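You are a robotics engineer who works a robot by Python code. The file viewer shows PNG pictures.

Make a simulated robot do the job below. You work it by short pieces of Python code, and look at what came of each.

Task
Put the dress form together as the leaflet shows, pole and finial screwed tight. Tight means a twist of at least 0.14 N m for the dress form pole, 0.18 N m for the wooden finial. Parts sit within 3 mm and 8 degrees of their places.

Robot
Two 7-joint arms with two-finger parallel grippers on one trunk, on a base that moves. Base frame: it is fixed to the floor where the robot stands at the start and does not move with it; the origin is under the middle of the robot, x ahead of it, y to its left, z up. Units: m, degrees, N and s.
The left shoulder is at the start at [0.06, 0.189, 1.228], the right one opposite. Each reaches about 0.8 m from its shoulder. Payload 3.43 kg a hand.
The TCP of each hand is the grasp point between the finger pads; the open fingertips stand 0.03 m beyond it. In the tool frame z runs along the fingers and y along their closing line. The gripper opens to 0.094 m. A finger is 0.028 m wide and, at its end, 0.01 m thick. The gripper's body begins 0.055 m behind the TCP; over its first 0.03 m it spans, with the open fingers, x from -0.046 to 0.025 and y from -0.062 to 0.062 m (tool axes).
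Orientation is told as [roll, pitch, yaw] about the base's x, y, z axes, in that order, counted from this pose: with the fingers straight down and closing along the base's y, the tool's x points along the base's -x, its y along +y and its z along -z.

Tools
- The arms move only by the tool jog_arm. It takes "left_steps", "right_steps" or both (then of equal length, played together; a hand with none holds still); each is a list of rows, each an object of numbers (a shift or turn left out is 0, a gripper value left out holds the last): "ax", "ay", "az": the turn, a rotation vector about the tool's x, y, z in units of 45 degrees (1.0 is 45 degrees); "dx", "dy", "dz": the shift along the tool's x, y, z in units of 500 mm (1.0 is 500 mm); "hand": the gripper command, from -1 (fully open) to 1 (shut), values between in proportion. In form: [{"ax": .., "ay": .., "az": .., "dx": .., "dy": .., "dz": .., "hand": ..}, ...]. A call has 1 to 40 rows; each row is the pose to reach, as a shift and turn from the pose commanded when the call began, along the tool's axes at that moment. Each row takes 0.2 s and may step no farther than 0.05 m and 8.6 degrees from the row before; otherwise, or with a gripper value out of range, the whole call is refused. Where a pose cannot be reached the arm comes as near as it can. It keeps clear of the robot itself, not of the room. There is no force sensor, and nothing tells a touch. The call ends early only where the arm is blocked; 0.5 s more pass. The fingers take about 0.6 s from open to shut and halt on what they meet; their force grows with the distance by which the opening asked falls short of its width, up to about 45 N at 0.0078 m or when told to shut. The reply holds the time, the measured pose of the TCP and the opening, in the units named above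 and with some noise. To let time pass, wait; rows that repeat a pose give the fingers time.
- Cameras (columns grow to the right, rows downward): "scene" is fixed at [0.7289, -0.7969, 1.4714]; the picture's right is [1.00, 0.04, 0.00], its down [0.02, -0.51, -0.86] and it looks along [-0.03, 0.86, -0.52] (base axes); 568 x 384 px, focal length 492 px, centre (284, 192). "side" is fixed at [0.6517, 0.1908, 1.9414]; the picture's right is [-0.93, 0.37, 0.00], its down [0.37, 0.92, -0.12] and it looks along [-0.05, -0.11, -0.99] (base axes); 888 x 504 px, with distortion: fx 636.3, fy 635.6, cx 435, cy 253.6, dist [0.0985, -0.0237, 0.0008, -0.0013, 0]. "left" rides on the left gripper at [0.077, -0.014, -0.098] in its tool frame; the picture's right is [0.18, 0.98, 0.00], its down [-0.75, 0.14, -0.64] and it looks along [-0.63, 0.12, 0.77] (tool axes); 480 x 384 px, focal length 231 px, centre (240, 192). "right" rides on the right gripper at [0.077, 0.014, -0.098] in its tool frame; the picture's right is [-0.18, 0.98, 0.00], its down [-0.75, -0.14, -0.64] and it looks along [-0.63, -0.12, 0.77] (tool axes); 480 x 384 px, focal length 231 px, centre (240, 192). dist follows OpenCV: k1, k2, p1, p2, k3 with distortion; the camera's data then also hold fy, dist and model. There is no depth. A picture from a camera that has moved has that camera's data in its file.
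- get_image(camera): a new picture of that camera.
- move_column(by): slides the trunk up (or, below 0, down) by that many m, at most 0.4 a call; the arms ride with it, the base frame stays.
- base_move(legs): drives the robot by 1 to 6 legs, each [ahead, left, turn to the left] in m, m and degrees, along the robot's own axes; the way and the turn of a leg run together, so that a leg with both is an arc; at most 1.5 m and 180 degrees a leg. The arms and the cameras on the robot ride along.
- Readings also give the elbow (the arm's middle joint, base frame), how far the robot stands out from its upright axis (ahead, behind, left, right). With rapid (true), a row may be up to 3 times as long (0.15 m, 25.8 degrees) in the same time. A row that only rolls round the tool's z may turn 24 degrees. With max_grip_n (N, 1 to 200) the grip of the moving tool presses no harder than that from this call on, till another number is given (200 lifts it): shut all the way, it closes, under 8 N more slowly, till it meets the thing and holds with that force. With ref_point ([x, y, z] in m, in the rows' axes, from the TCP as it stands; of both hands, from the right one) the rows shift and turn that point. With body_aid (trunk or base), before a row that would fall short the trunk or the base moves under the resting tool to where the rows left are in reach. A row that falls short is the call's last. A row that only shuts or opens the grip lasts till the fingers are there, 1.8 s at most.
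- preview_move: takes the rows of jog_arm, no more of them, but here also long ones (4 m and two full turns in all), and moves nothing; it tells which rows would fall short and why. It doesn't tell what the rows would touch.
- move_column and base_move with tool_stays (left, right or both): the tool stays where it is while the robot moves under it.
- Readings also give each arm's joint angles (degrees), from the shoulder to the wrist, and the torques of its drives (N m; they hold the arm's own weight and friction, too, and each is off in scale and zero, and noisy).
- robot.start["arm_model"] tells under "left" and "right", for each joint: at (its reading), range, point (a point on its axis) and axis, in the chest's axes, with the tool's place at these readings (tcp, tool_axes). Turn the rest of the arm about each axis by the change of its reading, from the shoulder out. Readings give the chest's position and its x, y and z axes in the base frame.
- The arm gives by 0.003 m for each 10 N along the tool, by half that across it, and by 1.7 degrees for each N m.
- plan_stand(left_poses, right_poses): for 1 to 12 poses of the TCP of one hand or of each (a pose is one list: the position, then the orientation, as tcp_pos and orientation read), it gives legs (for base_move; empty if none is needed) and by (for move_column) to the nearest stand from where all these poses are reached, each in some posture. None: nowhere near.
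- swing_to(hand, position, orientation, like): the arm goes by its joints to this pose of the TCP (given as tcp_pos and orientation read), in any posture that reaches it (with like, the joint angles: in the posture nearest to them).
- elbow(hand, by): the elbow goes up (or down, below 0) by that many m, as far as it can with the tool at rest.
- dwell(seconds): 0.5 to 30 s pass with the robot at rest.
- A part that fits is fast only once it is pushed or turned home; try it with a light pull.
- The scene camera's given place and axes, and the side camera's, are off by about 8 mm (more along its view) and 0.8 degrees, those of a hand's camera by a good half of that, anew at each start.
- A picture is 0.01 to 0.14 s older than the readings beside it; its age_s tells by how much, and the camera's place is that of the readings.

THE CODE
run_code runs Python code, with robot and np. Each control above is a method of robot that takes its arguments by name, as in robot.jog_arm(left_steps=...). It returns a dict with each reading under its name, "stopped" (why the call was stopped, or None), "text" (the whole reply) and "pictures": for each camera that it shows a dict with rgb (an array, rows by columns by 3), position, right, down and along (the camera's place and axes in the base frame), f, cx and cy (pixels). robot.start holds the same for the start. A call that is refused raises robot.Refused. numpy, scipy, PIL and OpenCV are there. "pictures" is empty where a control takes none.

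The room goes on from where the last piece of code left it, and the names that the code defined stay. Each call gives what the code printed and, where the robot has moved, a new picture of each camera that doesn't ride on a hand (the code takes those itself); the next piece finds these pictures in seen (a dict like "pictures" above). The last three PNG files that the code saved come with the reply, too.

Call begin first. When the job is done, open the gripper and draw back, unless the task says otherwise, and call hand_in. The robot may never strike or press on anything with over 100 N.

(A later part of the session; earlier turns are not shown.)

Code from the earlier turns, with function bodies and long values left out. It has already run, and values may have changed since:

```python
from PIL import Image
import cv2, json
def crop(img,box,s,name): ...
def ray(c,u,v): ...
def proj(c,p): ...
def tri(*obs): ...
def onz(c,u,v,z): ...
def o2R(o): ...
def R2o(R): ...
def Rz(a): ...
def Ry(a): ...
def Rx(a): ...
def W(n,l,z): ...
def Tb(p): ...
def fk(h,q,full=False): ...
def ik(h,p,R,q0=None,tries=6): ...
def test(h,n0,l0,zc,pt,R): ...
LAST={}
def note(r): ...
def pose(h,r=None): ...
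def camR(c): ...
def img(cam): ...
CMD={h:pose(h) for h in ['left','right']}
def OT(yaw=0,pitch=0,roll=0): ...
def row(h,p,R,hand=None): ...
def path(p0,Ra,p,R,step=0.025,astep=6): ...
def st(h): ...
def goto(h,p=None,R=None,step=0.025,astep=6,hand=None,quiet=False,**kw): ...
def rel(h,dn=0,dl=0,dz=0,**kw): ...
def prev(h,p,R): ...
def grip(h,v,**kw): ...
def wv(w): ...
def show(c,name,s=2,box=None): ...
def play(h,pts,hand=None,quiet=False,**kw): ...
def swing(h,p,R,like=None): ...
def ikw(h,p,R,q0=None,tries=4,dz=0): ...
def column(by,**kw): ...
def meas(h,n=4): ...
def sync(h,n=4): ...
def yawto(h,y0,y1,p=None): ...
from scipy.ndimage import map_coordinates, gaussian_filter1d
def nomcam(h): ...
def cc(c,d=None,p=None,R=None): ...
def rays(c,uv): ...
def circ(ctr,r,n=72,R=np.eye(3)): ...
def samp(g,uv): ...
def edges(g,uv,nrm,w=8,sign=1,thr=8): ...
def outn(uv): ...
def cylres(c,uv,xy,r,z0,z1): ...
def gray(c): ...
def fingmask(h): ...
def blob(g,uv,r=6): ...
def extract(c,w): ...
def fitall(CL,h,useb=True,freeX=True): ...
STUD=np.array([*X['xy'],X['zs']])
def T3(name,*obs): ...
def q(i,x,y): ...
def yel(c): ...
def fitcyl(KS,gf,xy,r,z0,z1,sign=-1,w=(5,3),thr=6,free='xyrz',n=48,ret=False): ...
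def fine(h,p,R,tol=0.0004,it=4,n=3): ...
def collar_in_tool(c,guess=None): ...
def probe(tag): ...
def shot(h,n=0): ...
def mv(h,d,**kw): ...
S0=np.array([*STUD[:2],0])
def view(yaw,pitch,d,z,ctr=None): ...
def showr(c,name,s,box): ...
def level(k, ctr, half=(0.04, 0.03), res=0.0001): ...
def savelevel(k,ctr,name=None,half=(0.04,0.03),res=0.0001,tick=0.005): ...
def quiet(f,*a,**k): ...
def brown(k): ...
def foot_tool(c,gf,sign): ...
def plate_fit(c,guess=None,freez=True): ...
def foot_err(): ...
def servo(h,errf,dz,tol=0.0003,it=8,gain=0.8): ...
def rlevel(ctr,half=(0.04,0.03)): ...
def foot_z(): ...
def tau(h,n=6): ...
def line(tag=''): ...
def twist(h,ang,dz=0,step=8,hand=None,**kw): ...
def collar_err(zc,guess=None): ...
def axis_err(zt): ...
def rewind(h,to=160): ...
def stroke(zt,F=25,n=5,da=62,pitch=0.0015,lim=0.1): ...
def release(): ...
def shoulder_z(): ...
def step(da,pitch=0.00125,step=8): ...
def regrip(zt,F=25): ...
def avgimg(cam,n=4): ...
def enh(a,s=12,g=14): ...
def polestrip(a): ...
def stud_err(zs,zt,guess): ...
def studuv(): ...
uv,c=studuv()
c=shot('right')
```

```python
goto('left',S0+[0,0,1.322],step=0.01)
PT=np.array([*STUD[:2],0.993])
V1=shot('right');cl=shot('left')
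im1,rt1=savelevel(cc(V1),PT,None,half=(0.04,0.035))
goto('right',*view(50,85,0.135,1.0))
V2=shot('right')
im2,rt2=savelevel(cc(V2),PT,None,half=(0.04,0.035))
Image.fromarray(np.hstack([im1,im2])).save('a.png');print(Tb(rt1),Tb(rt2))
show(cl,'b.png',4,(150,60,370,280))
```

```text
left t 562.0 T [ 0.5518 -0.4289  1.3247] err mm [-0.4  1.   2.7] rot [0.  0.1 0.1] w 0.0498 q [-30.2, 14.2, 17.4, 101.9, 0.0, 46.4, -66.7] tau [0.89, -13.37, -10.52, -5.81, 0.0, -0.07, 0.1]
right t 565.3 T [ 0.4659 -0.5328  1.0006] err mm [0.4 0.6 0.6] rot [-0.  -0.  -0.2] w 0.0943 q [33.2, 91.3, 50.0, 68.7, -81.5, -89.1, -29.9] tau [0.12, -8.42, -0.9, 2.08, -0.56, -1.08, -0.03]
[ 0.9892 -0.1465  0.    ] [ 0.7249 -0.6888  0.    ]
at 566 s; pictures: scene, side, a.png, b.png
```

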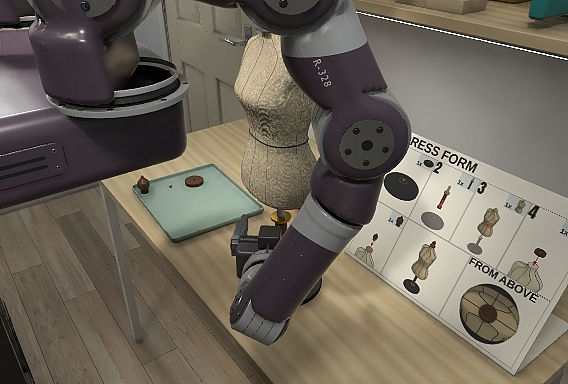

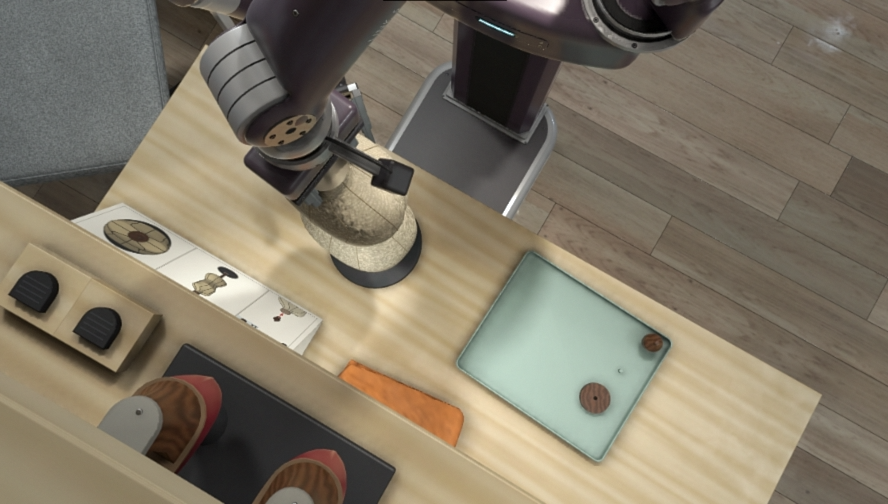

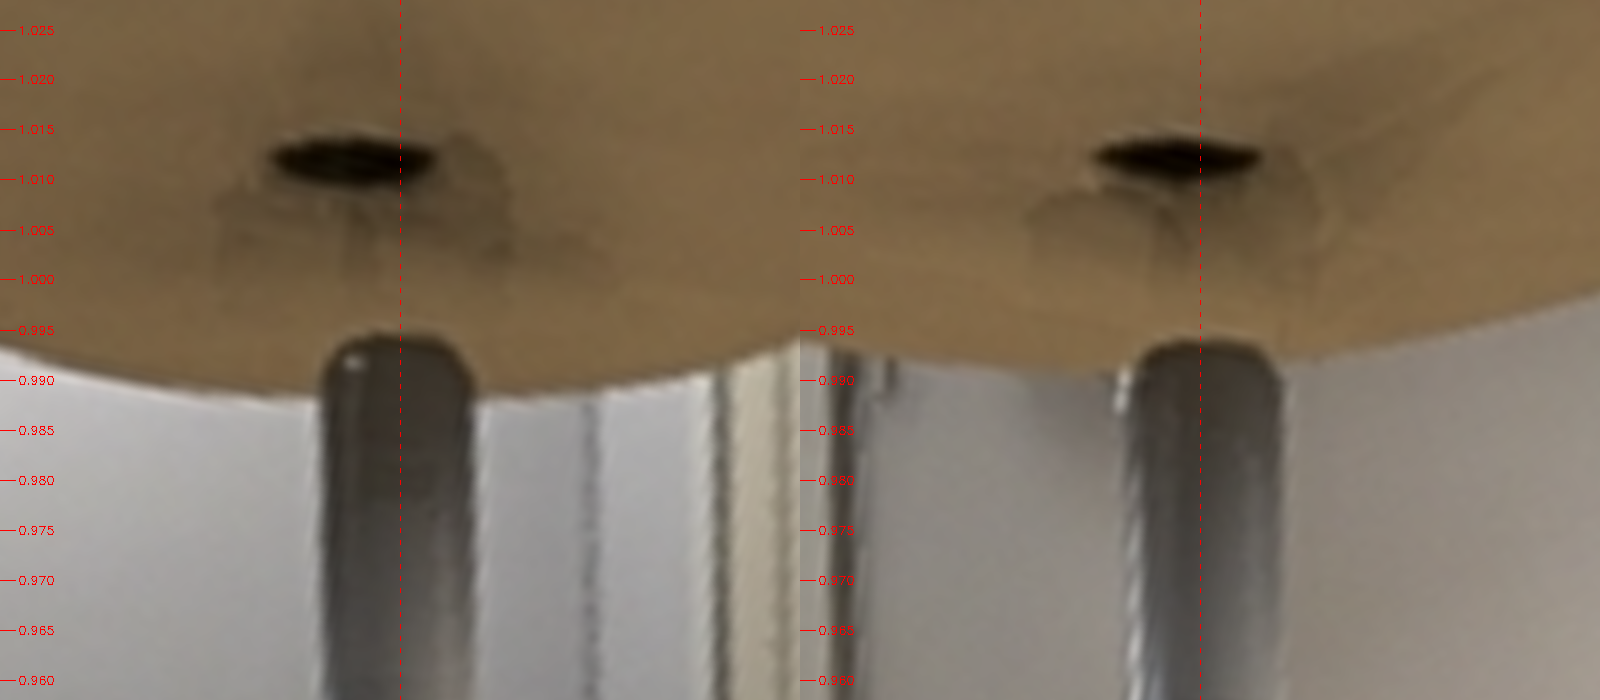

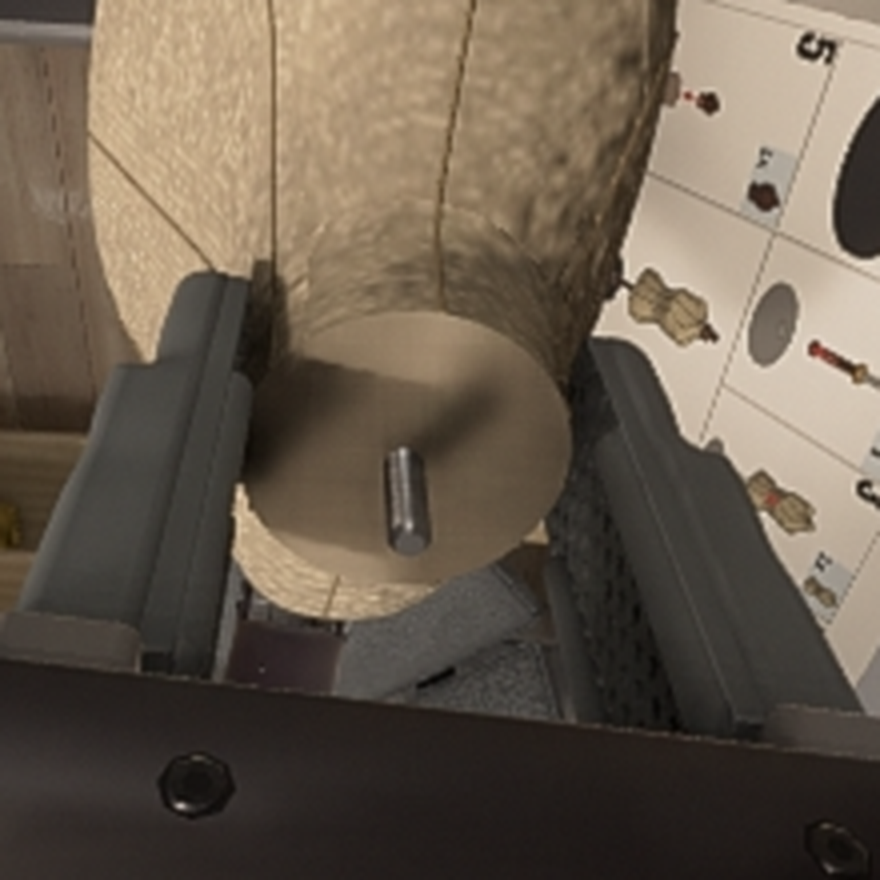

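```python
def hole_pin(c):
    im,rt=level(cc(c),PT,(0.04,0.035));g=im.astype(float)
    y=cv2.GaussianBlur(g[...,0],(0,0),3);sub=y[:320,250:550];m=(sub<sub.min()+0.35*(np.median(sub)-sub.min())).astype(np.uint8)
    n,lab=cv2.connectedComponents(m);kk=lab.flat[np.argmin(sub)];yy,xx=np.nonzero(lab==kk)
    hx=xx.mean()+250;hz=0.993-(yy.mean()-350)*1e-4
    pr=g[440:520].mean((0,2));d=gaussian_filter1d(pr,4,order=1);L=280+np.argmin(d[280:370]);Rr=430+np.argmax(d[430:520])
    print('hole',round(hx,1),round(hz,4),'pin',L,Rr)
    return (hx-(L+Rr)/2)*1e-4,rt,hz
print(hole_pin(V1)[0],hole_pin(V2)[0])
mv('left',W(0.0046,0.0007,-0.011),step=0.004)
V2=shot('right');goto('right',*view(88,85,0.135,1.0),quiet=True);V1=shot('right')
(a,r1,z1),(b,r2,z2)=hole_pin(V1),hole_pin(V2)
off=np.linalg.solve(np.array([r1[:2],r2[:2]]),[a,b]);print(a,b,Tb([*off,0])*1000)
Image.fromarray(np.hstack([savelevel(cc(v),PT,None,half=(0.04,0.035))[0] for v in (V1,V2)])).save('a.png')
```

```text
hole 355.7 1.0117 pin 322 474
hole 379.8 1.0119 pin 342 482
-0.00423008567443714 -0.0032154434616304115
hole 400.2 0.9977 pin 319 473
hole 409.4 0.9977 pin 323 480
0.00042082953509571443 0.0007940666362391596 [ 0.353  -0.7814  0.    ]
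at 570 s; pictures: scene, side, a.png
```

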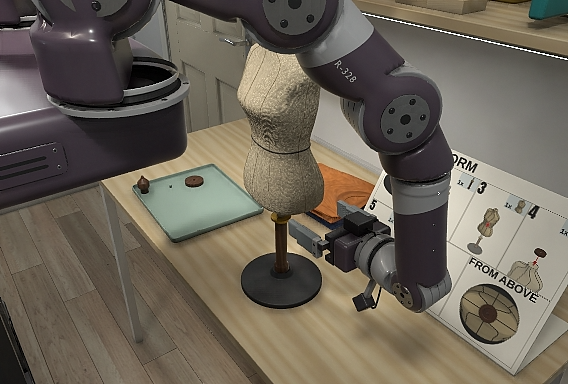

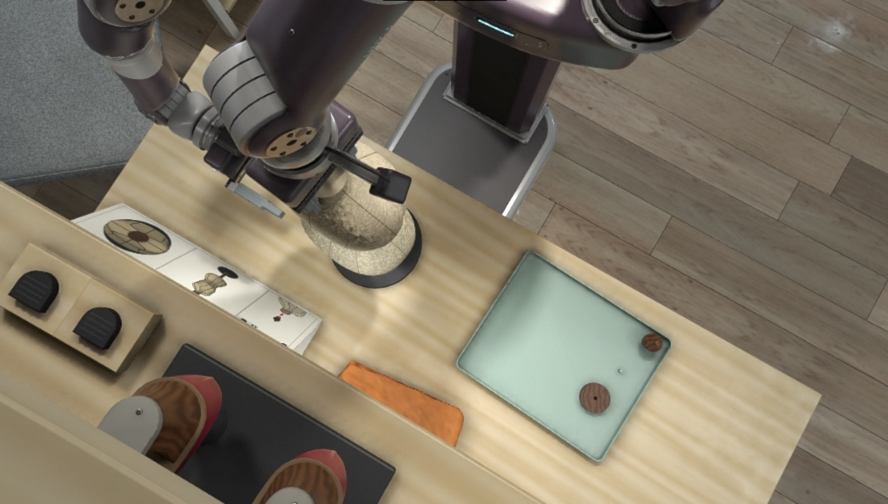

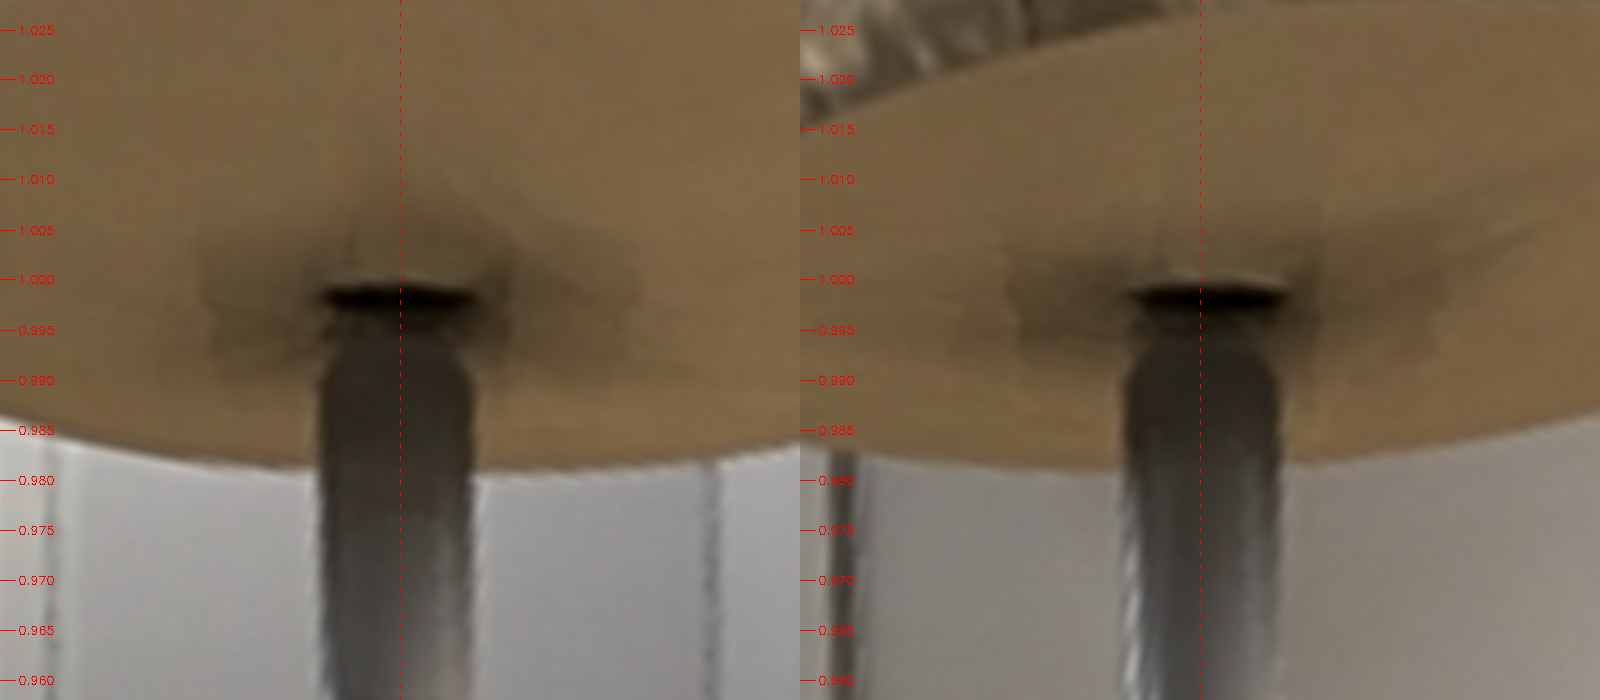

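```python
def dn(d,lat=(0,0),n=3):
    mv('left',W(lat[0],lat[1],-d),step=0.003);t=tau('left',n);p,R=pose('left')
    print('cmd %.4f'%CMD['left'][0][2],Tb(p),np.round(R2o(R),1),np.round(t,2));return p,t
p0,t0=dn(0.0)
p,t=dn(0.004,(-0.0003,0.0006))
for i in range(4):
    p,t=dn(0.004)
    if t[1]-t0[1]>2.5: print('load');break
c=shot('right');savelevel(cc(c),PT-[0,0,0.025],'a.png',half=(0.05,0.045));
```

```text
cmd 1.3110 [ 0.5565 -0.4308  1.3106] [ -0.1   0.  -59. ] [  0.49 -13.2  -10.55  -5.91   0.04  -0.16   0.1 ]
cmd 1.3070 [ 0.5559 -0.4296  1.3064] [ -0.1   0.  -59. ] [  0.58 -13.63 -10.74  -5.69   0.01  -0.11   0.09]
cmd 1.3030 [ 0.5548 -0.4288  1.3028] [ -0.1   0.  -59. ] [  0.6  -13.63 -10.55  -5.58   0.03  -0.17   0.05]
cmd 1.2990 [ 0.5559 -0.4283  1.3008] [ -0.1   0.  -59. ] [  0.46 -13.63 -10.6   -5.47   0.03  -0.18   0.08]
cmd 1.2950 [ 0.5549 -0.4302  1.2958] [ -0.1   0.  -59. ] [  0.43 -13.68 -10.59  -5.59   0.04  -0.17   0.07]
cmd 1.2910 [ 0.5543 -0.4293  1.2918] [  0.    0.1 -59. ] [  0.46 -13.84 -10.68  -5.36   0.04  -0.16   0.07]
at 583 s; pictures: scene, side, a.png
```

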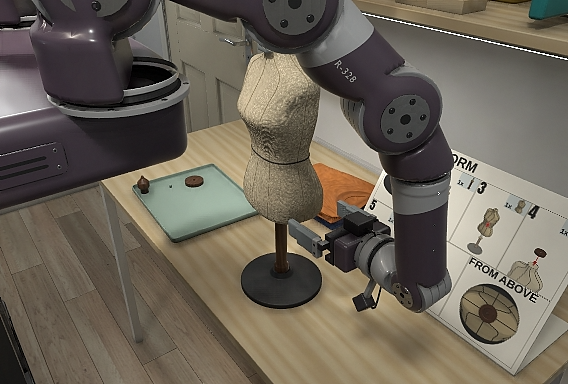

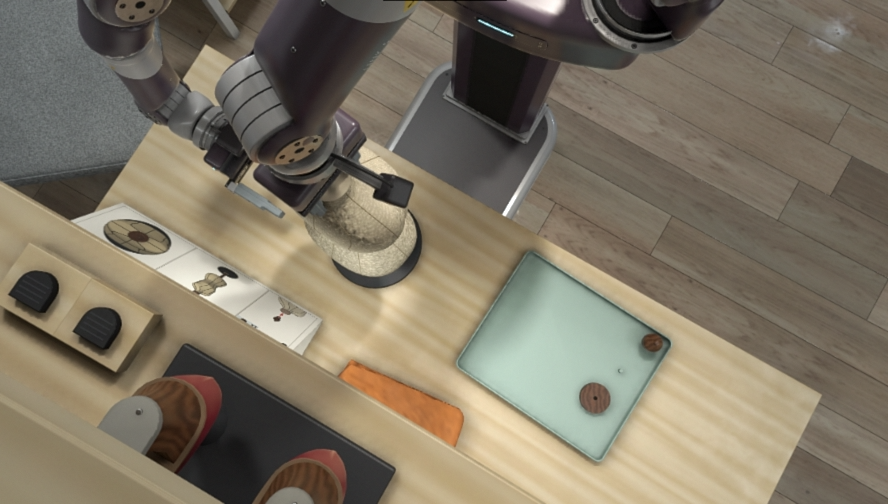

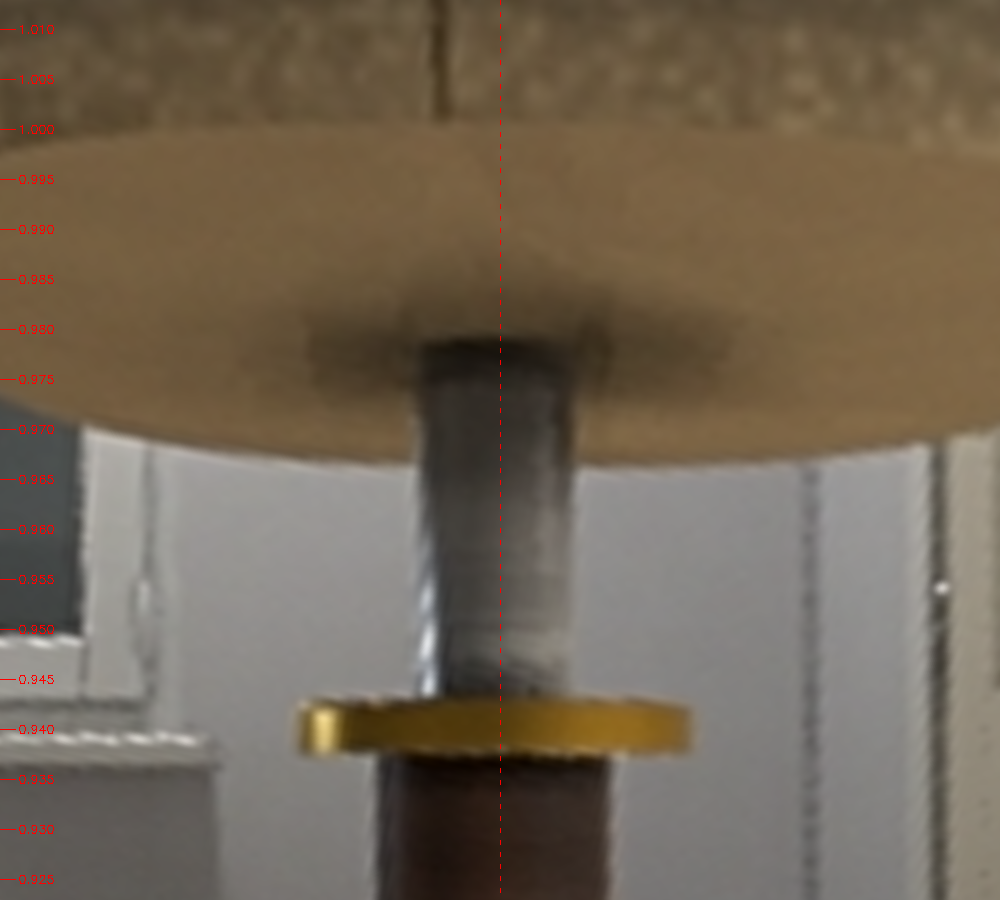

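```python
for i in range(12):
    d=0.005 if CMD['left'][0][2]>1.263 else 0.0015
    p,t=dn(d)
    if t[1]-t0[1]>1.5 or p[2]-CMD['left'][0][2]>0.003: print('load');break
goto('right',*view(88,80,0.135,0.985),quiet=True)
c=shot('right');savelevel(cc(c),PT-[0,0,0.045],'a.png',half=(0.08,0.03),res=0.00012);
```

```text
cmd 1.2860 [ 0.5541 -0.4264  1.2869] [  0.1   0.1 -59. ] [  0.54 -13.6  -10.51  -5.25  -0.    -0.05   0.08]
cmd 1.2810 [ 0.5566 -0.4278  1.2813] [ -0.2  -0.1 -59. ] [  0.64 -13.81 -10.73  -5.31   0.05  -0.15   0.07]
cmd 1.2760 [ 0.5556 -0.4276  1.2767] [ -0.1  -0.1 -59. ] [  0.51 -13.89 -10.5   -5.28   0.03  -0.09   0.06]
cmd 1.2710 [ 0.5559 -0.4283  1.2716] [ -0.1   0.  -59. ] [  0.69 -14.01 -10.35  -5.     0.06  -0.11   0.08]
cmd 1.2660 [ 0.5557 -0.4298  1.267 ] [ -0.1   0.  -59. ] [  0.38 -14.12 -10.54  -5.19   0.05  -0.11   0.07]
cmd 1.2610 [ 0.5547 -0.4293  1.2618] [ -0.1   0.  -59. ] [  0.43 -14.24 -10.58  -4.9    0.05  -0.06   0.03]
cmd 1.2595 [ 0.555  -0.4275  1.2606] [  0.1   0.1 -59. ] [  0.44 -14.14 -10.45  -5.12   0.06  -0.05   0.06]
cmd 1.2580 [ 0.5563 -0.4292  1.2583] [  0.1   0.1 -59. ] [  0.66 -13.97 -10.65  -5.17   0.04  -0.14   0.07]
cmd 1.2565 [ 0.556  -0.4283  1.2585] [  0.   0. -59.] [  0.5  -14.22 -10.54  -5.14   0.    -0.19   0.1 ]
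cmd 1.2550 [ 0.5545 -0.4284  1.2557] [  0.   0. -59.] [  0.69 -12.92  -9.58  -4.32   0.02  -0.12   0.11]
cmd 1.2535 [ 0.5556 -0.429   1.2574] [ -0.1   0.  -59. ] [  0.63 -11.81  -8.83  -3.94  -0.04  -0.1    0.07]
load
at 607 s; pictures: scene, side, a.png
```

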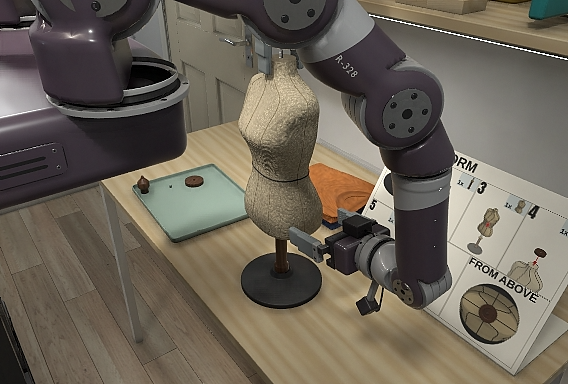

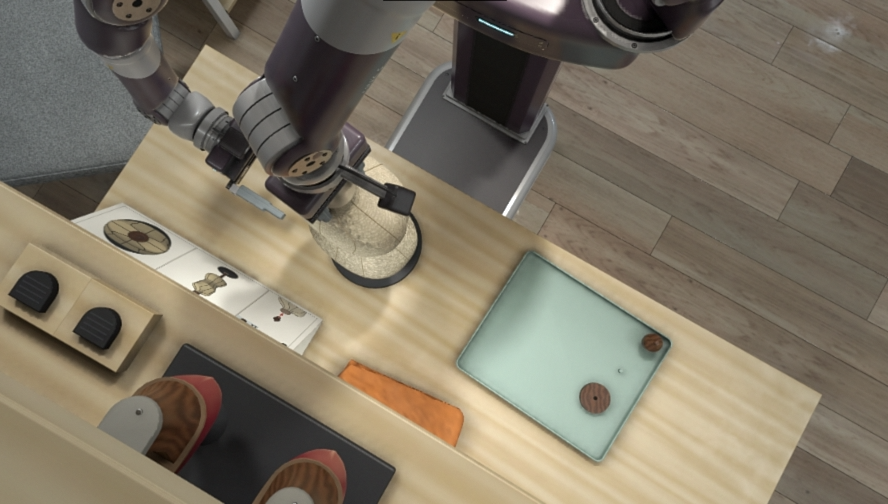

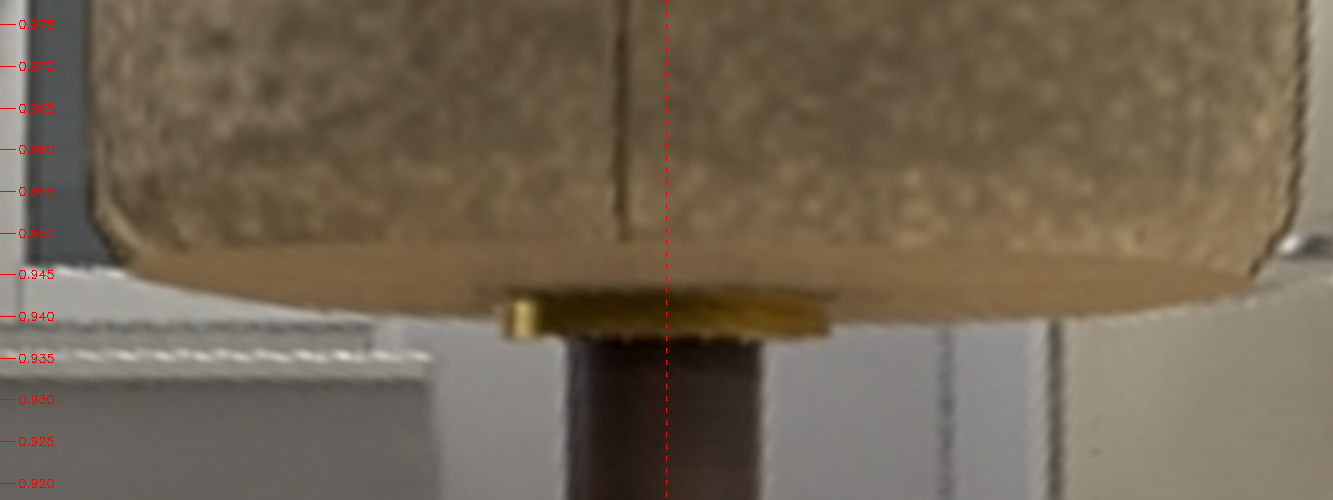

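```python
mv('left',[0,0,0.0015]);grip('left',wv(0.06),quiet=True);grip('left',-1)
N1=shot('left')
goto('left',CMD['left'][0]+[0,0,0.06],step=0.012)
N2=shot('left');yawto('left',-97,-7);N3=shot('left');yawto('left',-7,83);N4=shot('left');yawto('left',83,-7)
Image.fromarray(np.hstack([c['rgb'][80:230,190:310] for c in (N1,N2,N3,N4)])).resize((480*4,600),Image.LANCZOS).save('a.png')
goto('right',*view(88,85,0.15,1.10),quiet=True)
c=shot('right');savelevel(cc(c),[*STUD[:2],1.10],'b.png',half=(0.10,0.17),res=0.0003,tick=0.01);
```

```text
left t 608.9 T [ 0.5573 -0.4282  1.2559] err mm [0.7 0.4 0.9] rot [0.1 0.2 0.1] w 0.0939 q [-29.7, 20.6, 22.4, 101.2, -0.1, 35.8, -67.1] tau [0.57, -12.7, -9.35, -4.68, 0.02, -0.2, 0.05]
left t 611.0 T [ 0.5545 -0.4291  1.3164] err mm [-2.1 -0.5  1.4] rot [0.1 0.1 0.1] w 0.0939 q [-30.0, 15.1, 18.2, 101.2, -0.1, 45.5, -66.8] tau [0.5, -11.46, -9.13, -5.02, 0.02, -0.03, 0.03]
at 619 s; pictures: scene, side, a.png, b.png
```

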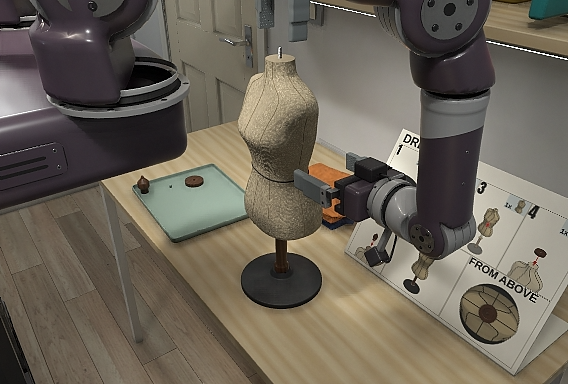

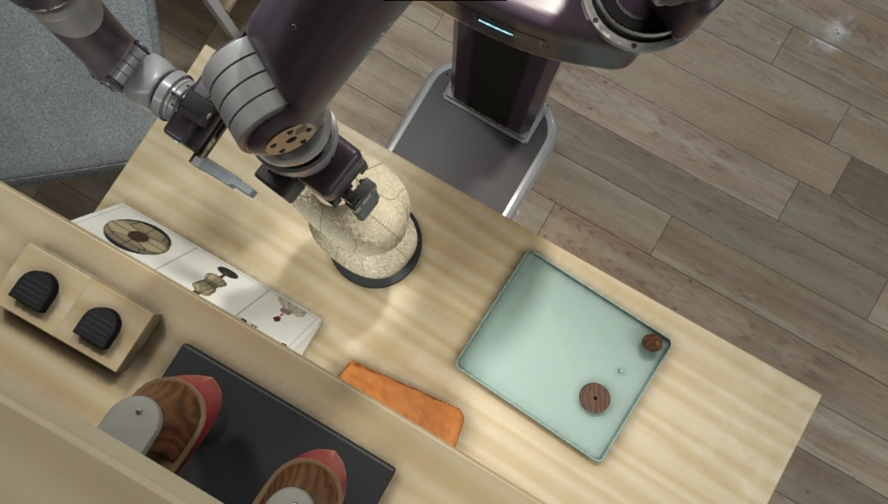

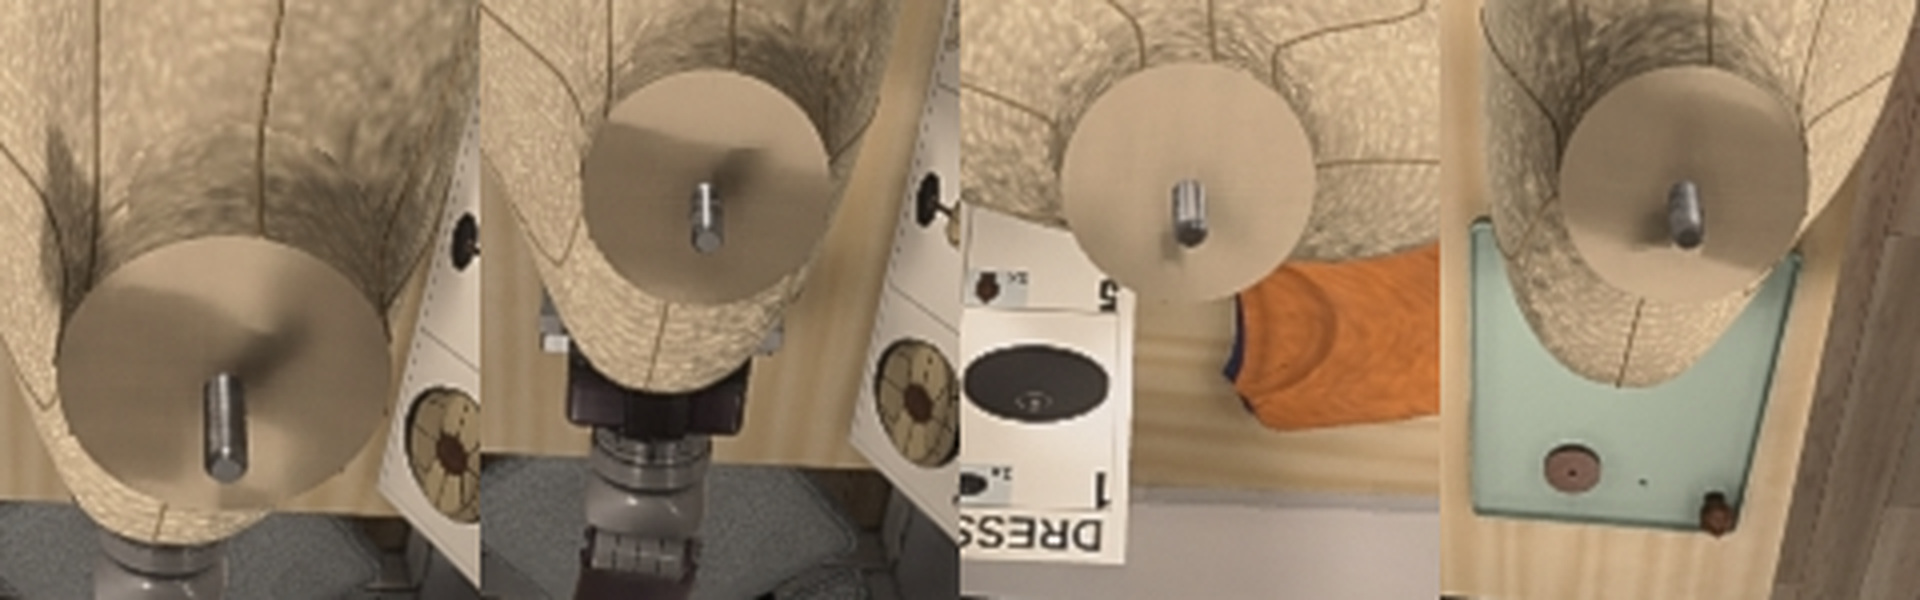

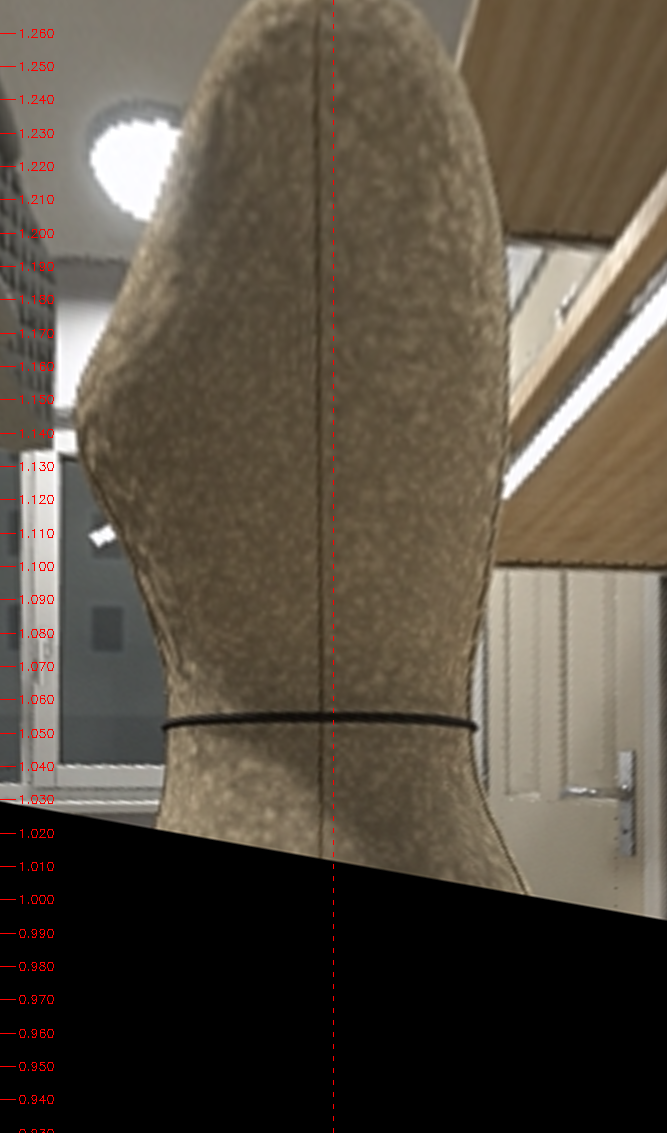

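```python
NS2=T3('neckstud',(cc(N1),190+227/4,80+468/4),(cc(N2),190+(707-480)/4,80+240/4),(cc(N3),190+(1190-960)/4,80+233/4),(cc(N4),190+(1688-1440)/4,80+236/4))
goto('right',*view(80,85,0.19,1.10),quiet=True)
goto('left',W(0.555,-0.20,1.32),OT(-45))
goto('left',W(0.58,0.0,1.15),OT(-90))
column(-0.15,tool_stays='right')
CAP=W(0.5944,0.0449,0)
goto('left',CAP+[0,0,0.88],OT(-90))
grip('left',wv(0.072))
C1=shot('left')
green=lambda k:k['rgb'][...,1].astype(float)
x=fitcyl([cc(C1)],green,CAP[:2],0.026,0.7856,0.7936,sign=1,free='xy')
yawto('left',-90,0);C2=shot('left');yawto('left',0,-90)
x=fitcyl([cc(C1),cc(C2)],green,CAP[:2],0.026,0.7856,0.7936,sign=1)
Image.fromarray(np.hstack([c['rgb'][30:200,160:340] for c in (C1,C2)])).resize((360*5,850),Image.LANCZOS).save('a.png')
```

```text
neckstud [ 0.5529 -0.4295  1.2651] [0.001, 0.0002, 0.0005, 0.0005]
left t 622.7 T [ 0.5535 -0.1991  1.323 ] err mm [-1.5  0.9  3. ] rot [0. 0. 0.] w 0.0939 q [7.6, 5.3, 22.1, 109.9, 0.2, 42.6, -52.7] tau [0.89, -9.52, -8.92, -4.72, 0.07, -0.11, 0.09]
left t 625.9 T [ 0.5798 -0.0016  1.1511] err mm [-0.2 -1.6  1.1] rot [ 0.2 -0.  -0.3] w 0.0939 q [34.3, 39.7, 26.3, 84.4, -0.1, 29.5, -124.5] tau [0.31, -15.54, -9.68, -4.49, 0.08, -0.1, 0.17]
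chest [0.3981, -0.2349, 1.3955]
left t 629.4 T [ 0.5799 -0.0008  1.1126] err mm [ -0.1  -0.8 112.6] rot [ 0.2 -0.  -0.3] w 0.0939 q [34.3, 40.9, 28.7, 81.8, -0.1, 28.4, -124.5] tau [0.35, -15.39, -9.89, -3.78, 0.07, -0.2, 0.07]
right t 629.4 T [ 0.5174 -0.6164  1.1008] err mm [-1.9  0.6  0.8] rot [0.3 0.  0.1] w 0.0943 q [38.1, 66.1, 37.2, 77.5, -118.1, -84.8, -0.8] tau [0.05, -12.61, -5.5, -0.08, 0.01, -1.23, -0.01]
left t 631.7 T [0.5939 0.0439 0.9912] err mm [ -0.5  -1.  111.2] rot [ 0.2 -0.  -0.3] w 0.0939 q [38.0, 66.8, 24.5, 60.6, -0.1, 27.9, -128.1] tau [0.72, -17.89, -9.53, -4.19, 0.02, -0.14, 0.07]
left t 632.3 T [0.5925 0.0449 0.9921] err mm [ -1.9  -0.  112.1] rot [ 0.2  0.1 -0.3] w 0.0717 q [38.0, 67.0, 24.4, 60.4, -0.1, 28.1, -128.1] tau [0.9, -18.18, -9.39, -3.37, 0.04, -0.22, 0.07]
cyl [0.5939 0.046  0.7856] r 0.026 n [44] med 0.08
cyl [0.5948 0.0452 0.7834] r 0.0263 n [47, 48] med 0.28
at 636 s; pictures: scene, side, a.png
```

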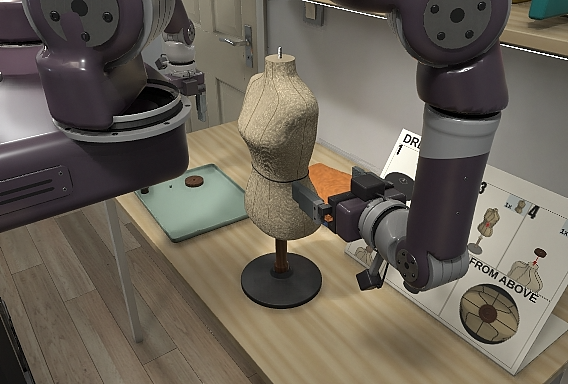

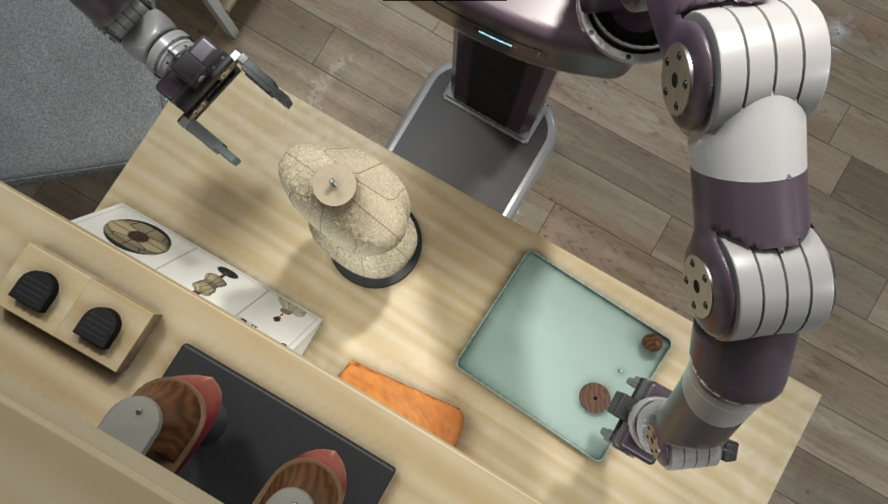

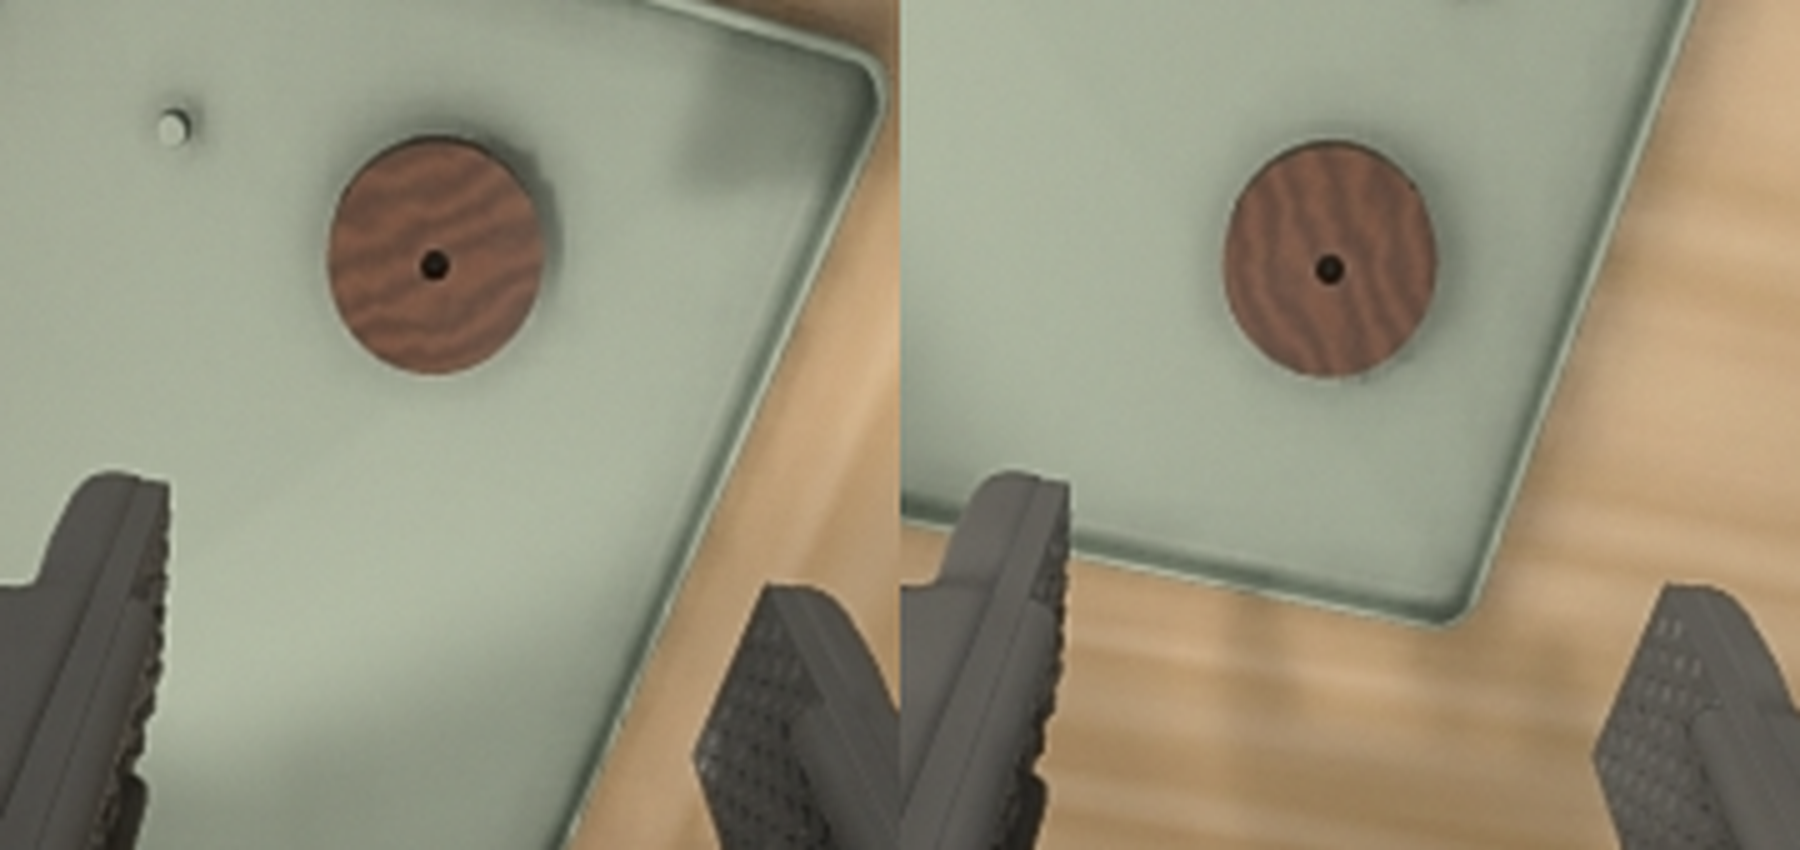

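```python
def column(by,**kw):
    r=note(robot.move_column(by=by,**kw))
    if r['stopped']:print(r['stopped'])
    robot.dwell(seconds=1)
    for h in CMD: sync(h,1)
    print('chest',LAST['r']['chest position'],Tb(CMD['left'][0]),Tb(CMD['right'][0]))
column(-0.11)
print(ikw('left',CAP+[0,0,0.815],OT(-90),LAST['r']['left_joint angles'],1))
goto('left',CAP+[0,0,0.87],OT(-90))
C3=shot('left');yawto('left',-90,0);C4=shot('left');yawto('left',0,-90)
x=fitcyl([cc(c) for c in (C1,C2,C3,C4)],green,CAP[:2],0.026,0.7856,0.7936,sign=1)
Image.fromarray(np.hstack([c['rgb'][50:200,170:330] for c in (C3,C4)])).resize((320*6,900),Image.LANCZOS).save('a.png')
```

```text
chest [0.3983, -0.2357, 1.2918] [0.5946 0.0424 0.8843] [ 0.5176 -0.6157  0.992 ]
(0.0, array([  38.1,   84.4,   17.1,   50.2,    0. ,   28.3, -128.1]))
left t 642.0 T [0.5951 0.0445 0.8699] err mm [ 0.7 -0.4 -0.1] rot [-0.2 -0.2  0. ] w 0.0717 q [38.2, 70.3, 24.7, 56.6, 0.7, 28.3, -128.7] tau [0.94, -18.34, -9.61, -3.79, -0.01, -0.23, 0.02]
cyl [0.5952 0.0449 0.7853] r 0.0261 n [46, 48, 47, 48] med 0.23
at 646 s; pictures: scene, side, a.png
```

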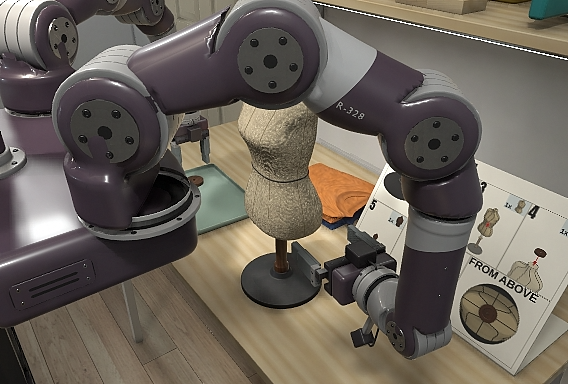

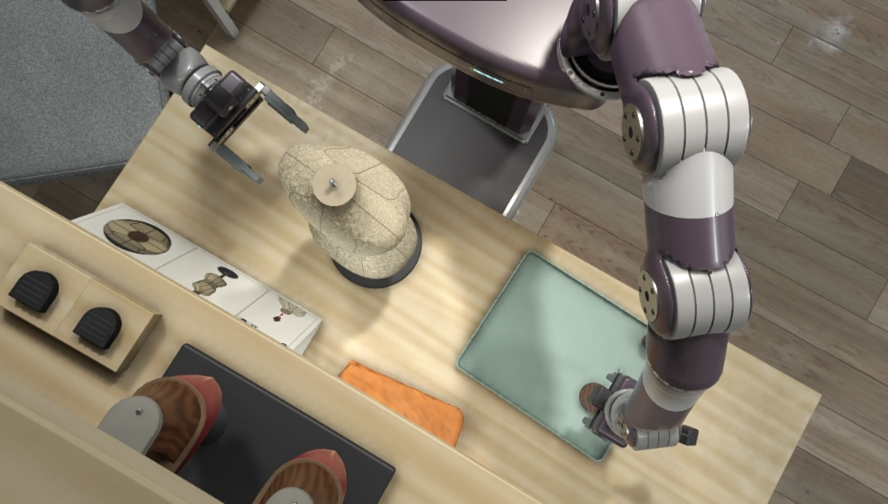

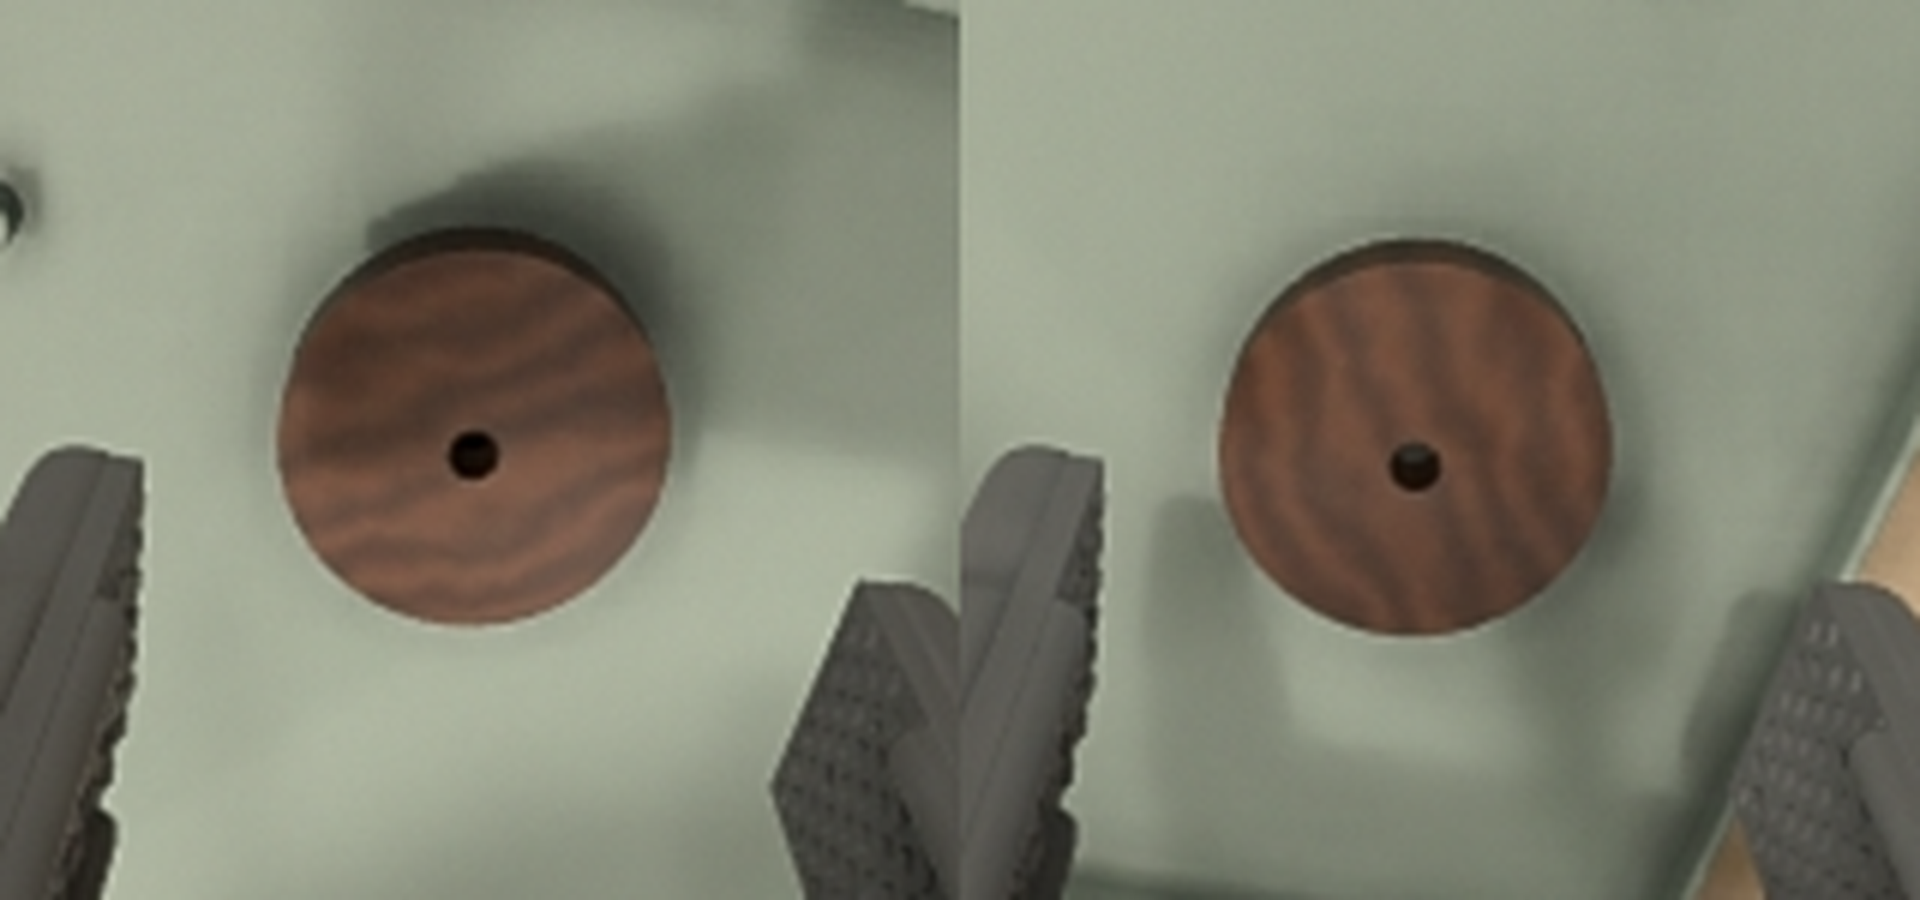

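```python
def cap_err(zt):
    c=shot('left');x=quiet(fitcyl,[cc(c)],green,W(0.5952,0.0449,0)[:2],0.0261,0.7853,0.7933,sign=1,w=(7,3),free='xy')
    return np.r_[c['p'][:2]-x[:2],c['p'][2]-zt],c
goto('left',W(0.5952,0.0449,0.832),step=0.01)
e,c=servo('left',lambda:cap_err(0.825),0,0.0007,4)
e,cpre=servo('left',lambda:cap_err(0.8165),0,0.0004,7);print(tau('left'))
grip('left',wv(0.06),quiet=True);grip('left',1,max_grip_n=12);grip('left',1,max_grip_n=20)
c1=shot('left')
rel('left',dz=0.04,step=0.008)
c2=shot('left')
Image.fromarray(np.hstack([c['rgb'][80:240,160:340] for c in (cpre,c1,c2)])).resize((540*3,480),Image.LANCZOS).save('a.png')
```

```text
left t 647.3 T [0.5953 0.0454 0.831 ] err mm [ 0.1  0.5 -1. ] rot [-0.   0.1 -0. ] w 0.0717 q [38.0, 78.8, 22.5, 50.0, 0.1, 28.7, -128.1] tau [0.62, -18.33, -9.06, -3.4, 0.0, -0.22, 0.05]
[0.24 1.01 6.7 ] [  0.03   0.06 -52.11]
[-1.   -0.96  1.4 ] [  0.01   0.05 -52.1 ]
[ 0.44 -0.04 -0.66] [  0.04  -0.01 -52.14]
[ 0.43 -0.04  7.84] [  0.04  -0.01 -52.14]
[0.84 0.45 2.52] [  0.01   0.04 -52.15]
[ 1.17 -0.07  0.09] [  0.03   0.02 -52.09]
[-2.3   1.07 -0.04] [ -0.01   0.04 -52.11]
[ 0.38  0.25 -1.13] [ -0.02   0.03 -52.1 ]
[ 1.29 -0.4  -0.04] [  0.03   0.05 -52.12]
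[-0.74 -0.32  0.43] [  0.02   0.03 -52.12]
[  0.545  -18.12    -9.3267  -3.9033   0.0183  -0.205    0.06  ]
left t 665.0 T [0.5947 0.0438 0.8166] err mm [-0.2 -0.3 -1.2] rot [-0.1 -0.1  0.1] w 0.0001 q [38.0, 81.9, 21.7, 47.8, 0.4, 28.6, -128.4] tau [0.26, -18.2, -9.66, -3.62, 0.02, -0.18, 0.1]
left t 665.3 T [0.5947 0.0438 0.8166] err mm [-0.2 -0.3 -1.2] rot [-0.1 -0.1  0.1] w 0.0001 q [38.0, 81.8, 21.7, 47.8, 0.4, 28.6, -128.4] tau [0.53, -18.41, -9.09, -4.12, 0.05, -0.2, 0.04]
left t 667.5 T [0.5946 0.0451 0.8576] err mm [-0.4  1.  -0.2] rot [-0.1 -0.2  0.1] w 0.0001 q [38.1, 72.7, 24.4, 54.6, 0.4, 28.2, -128.5] tau [0.61, -17.61, -9.85, -4.06, 0.02, -0.08, 0.08]
at 668 s; pictures: scene, side, a.png
```

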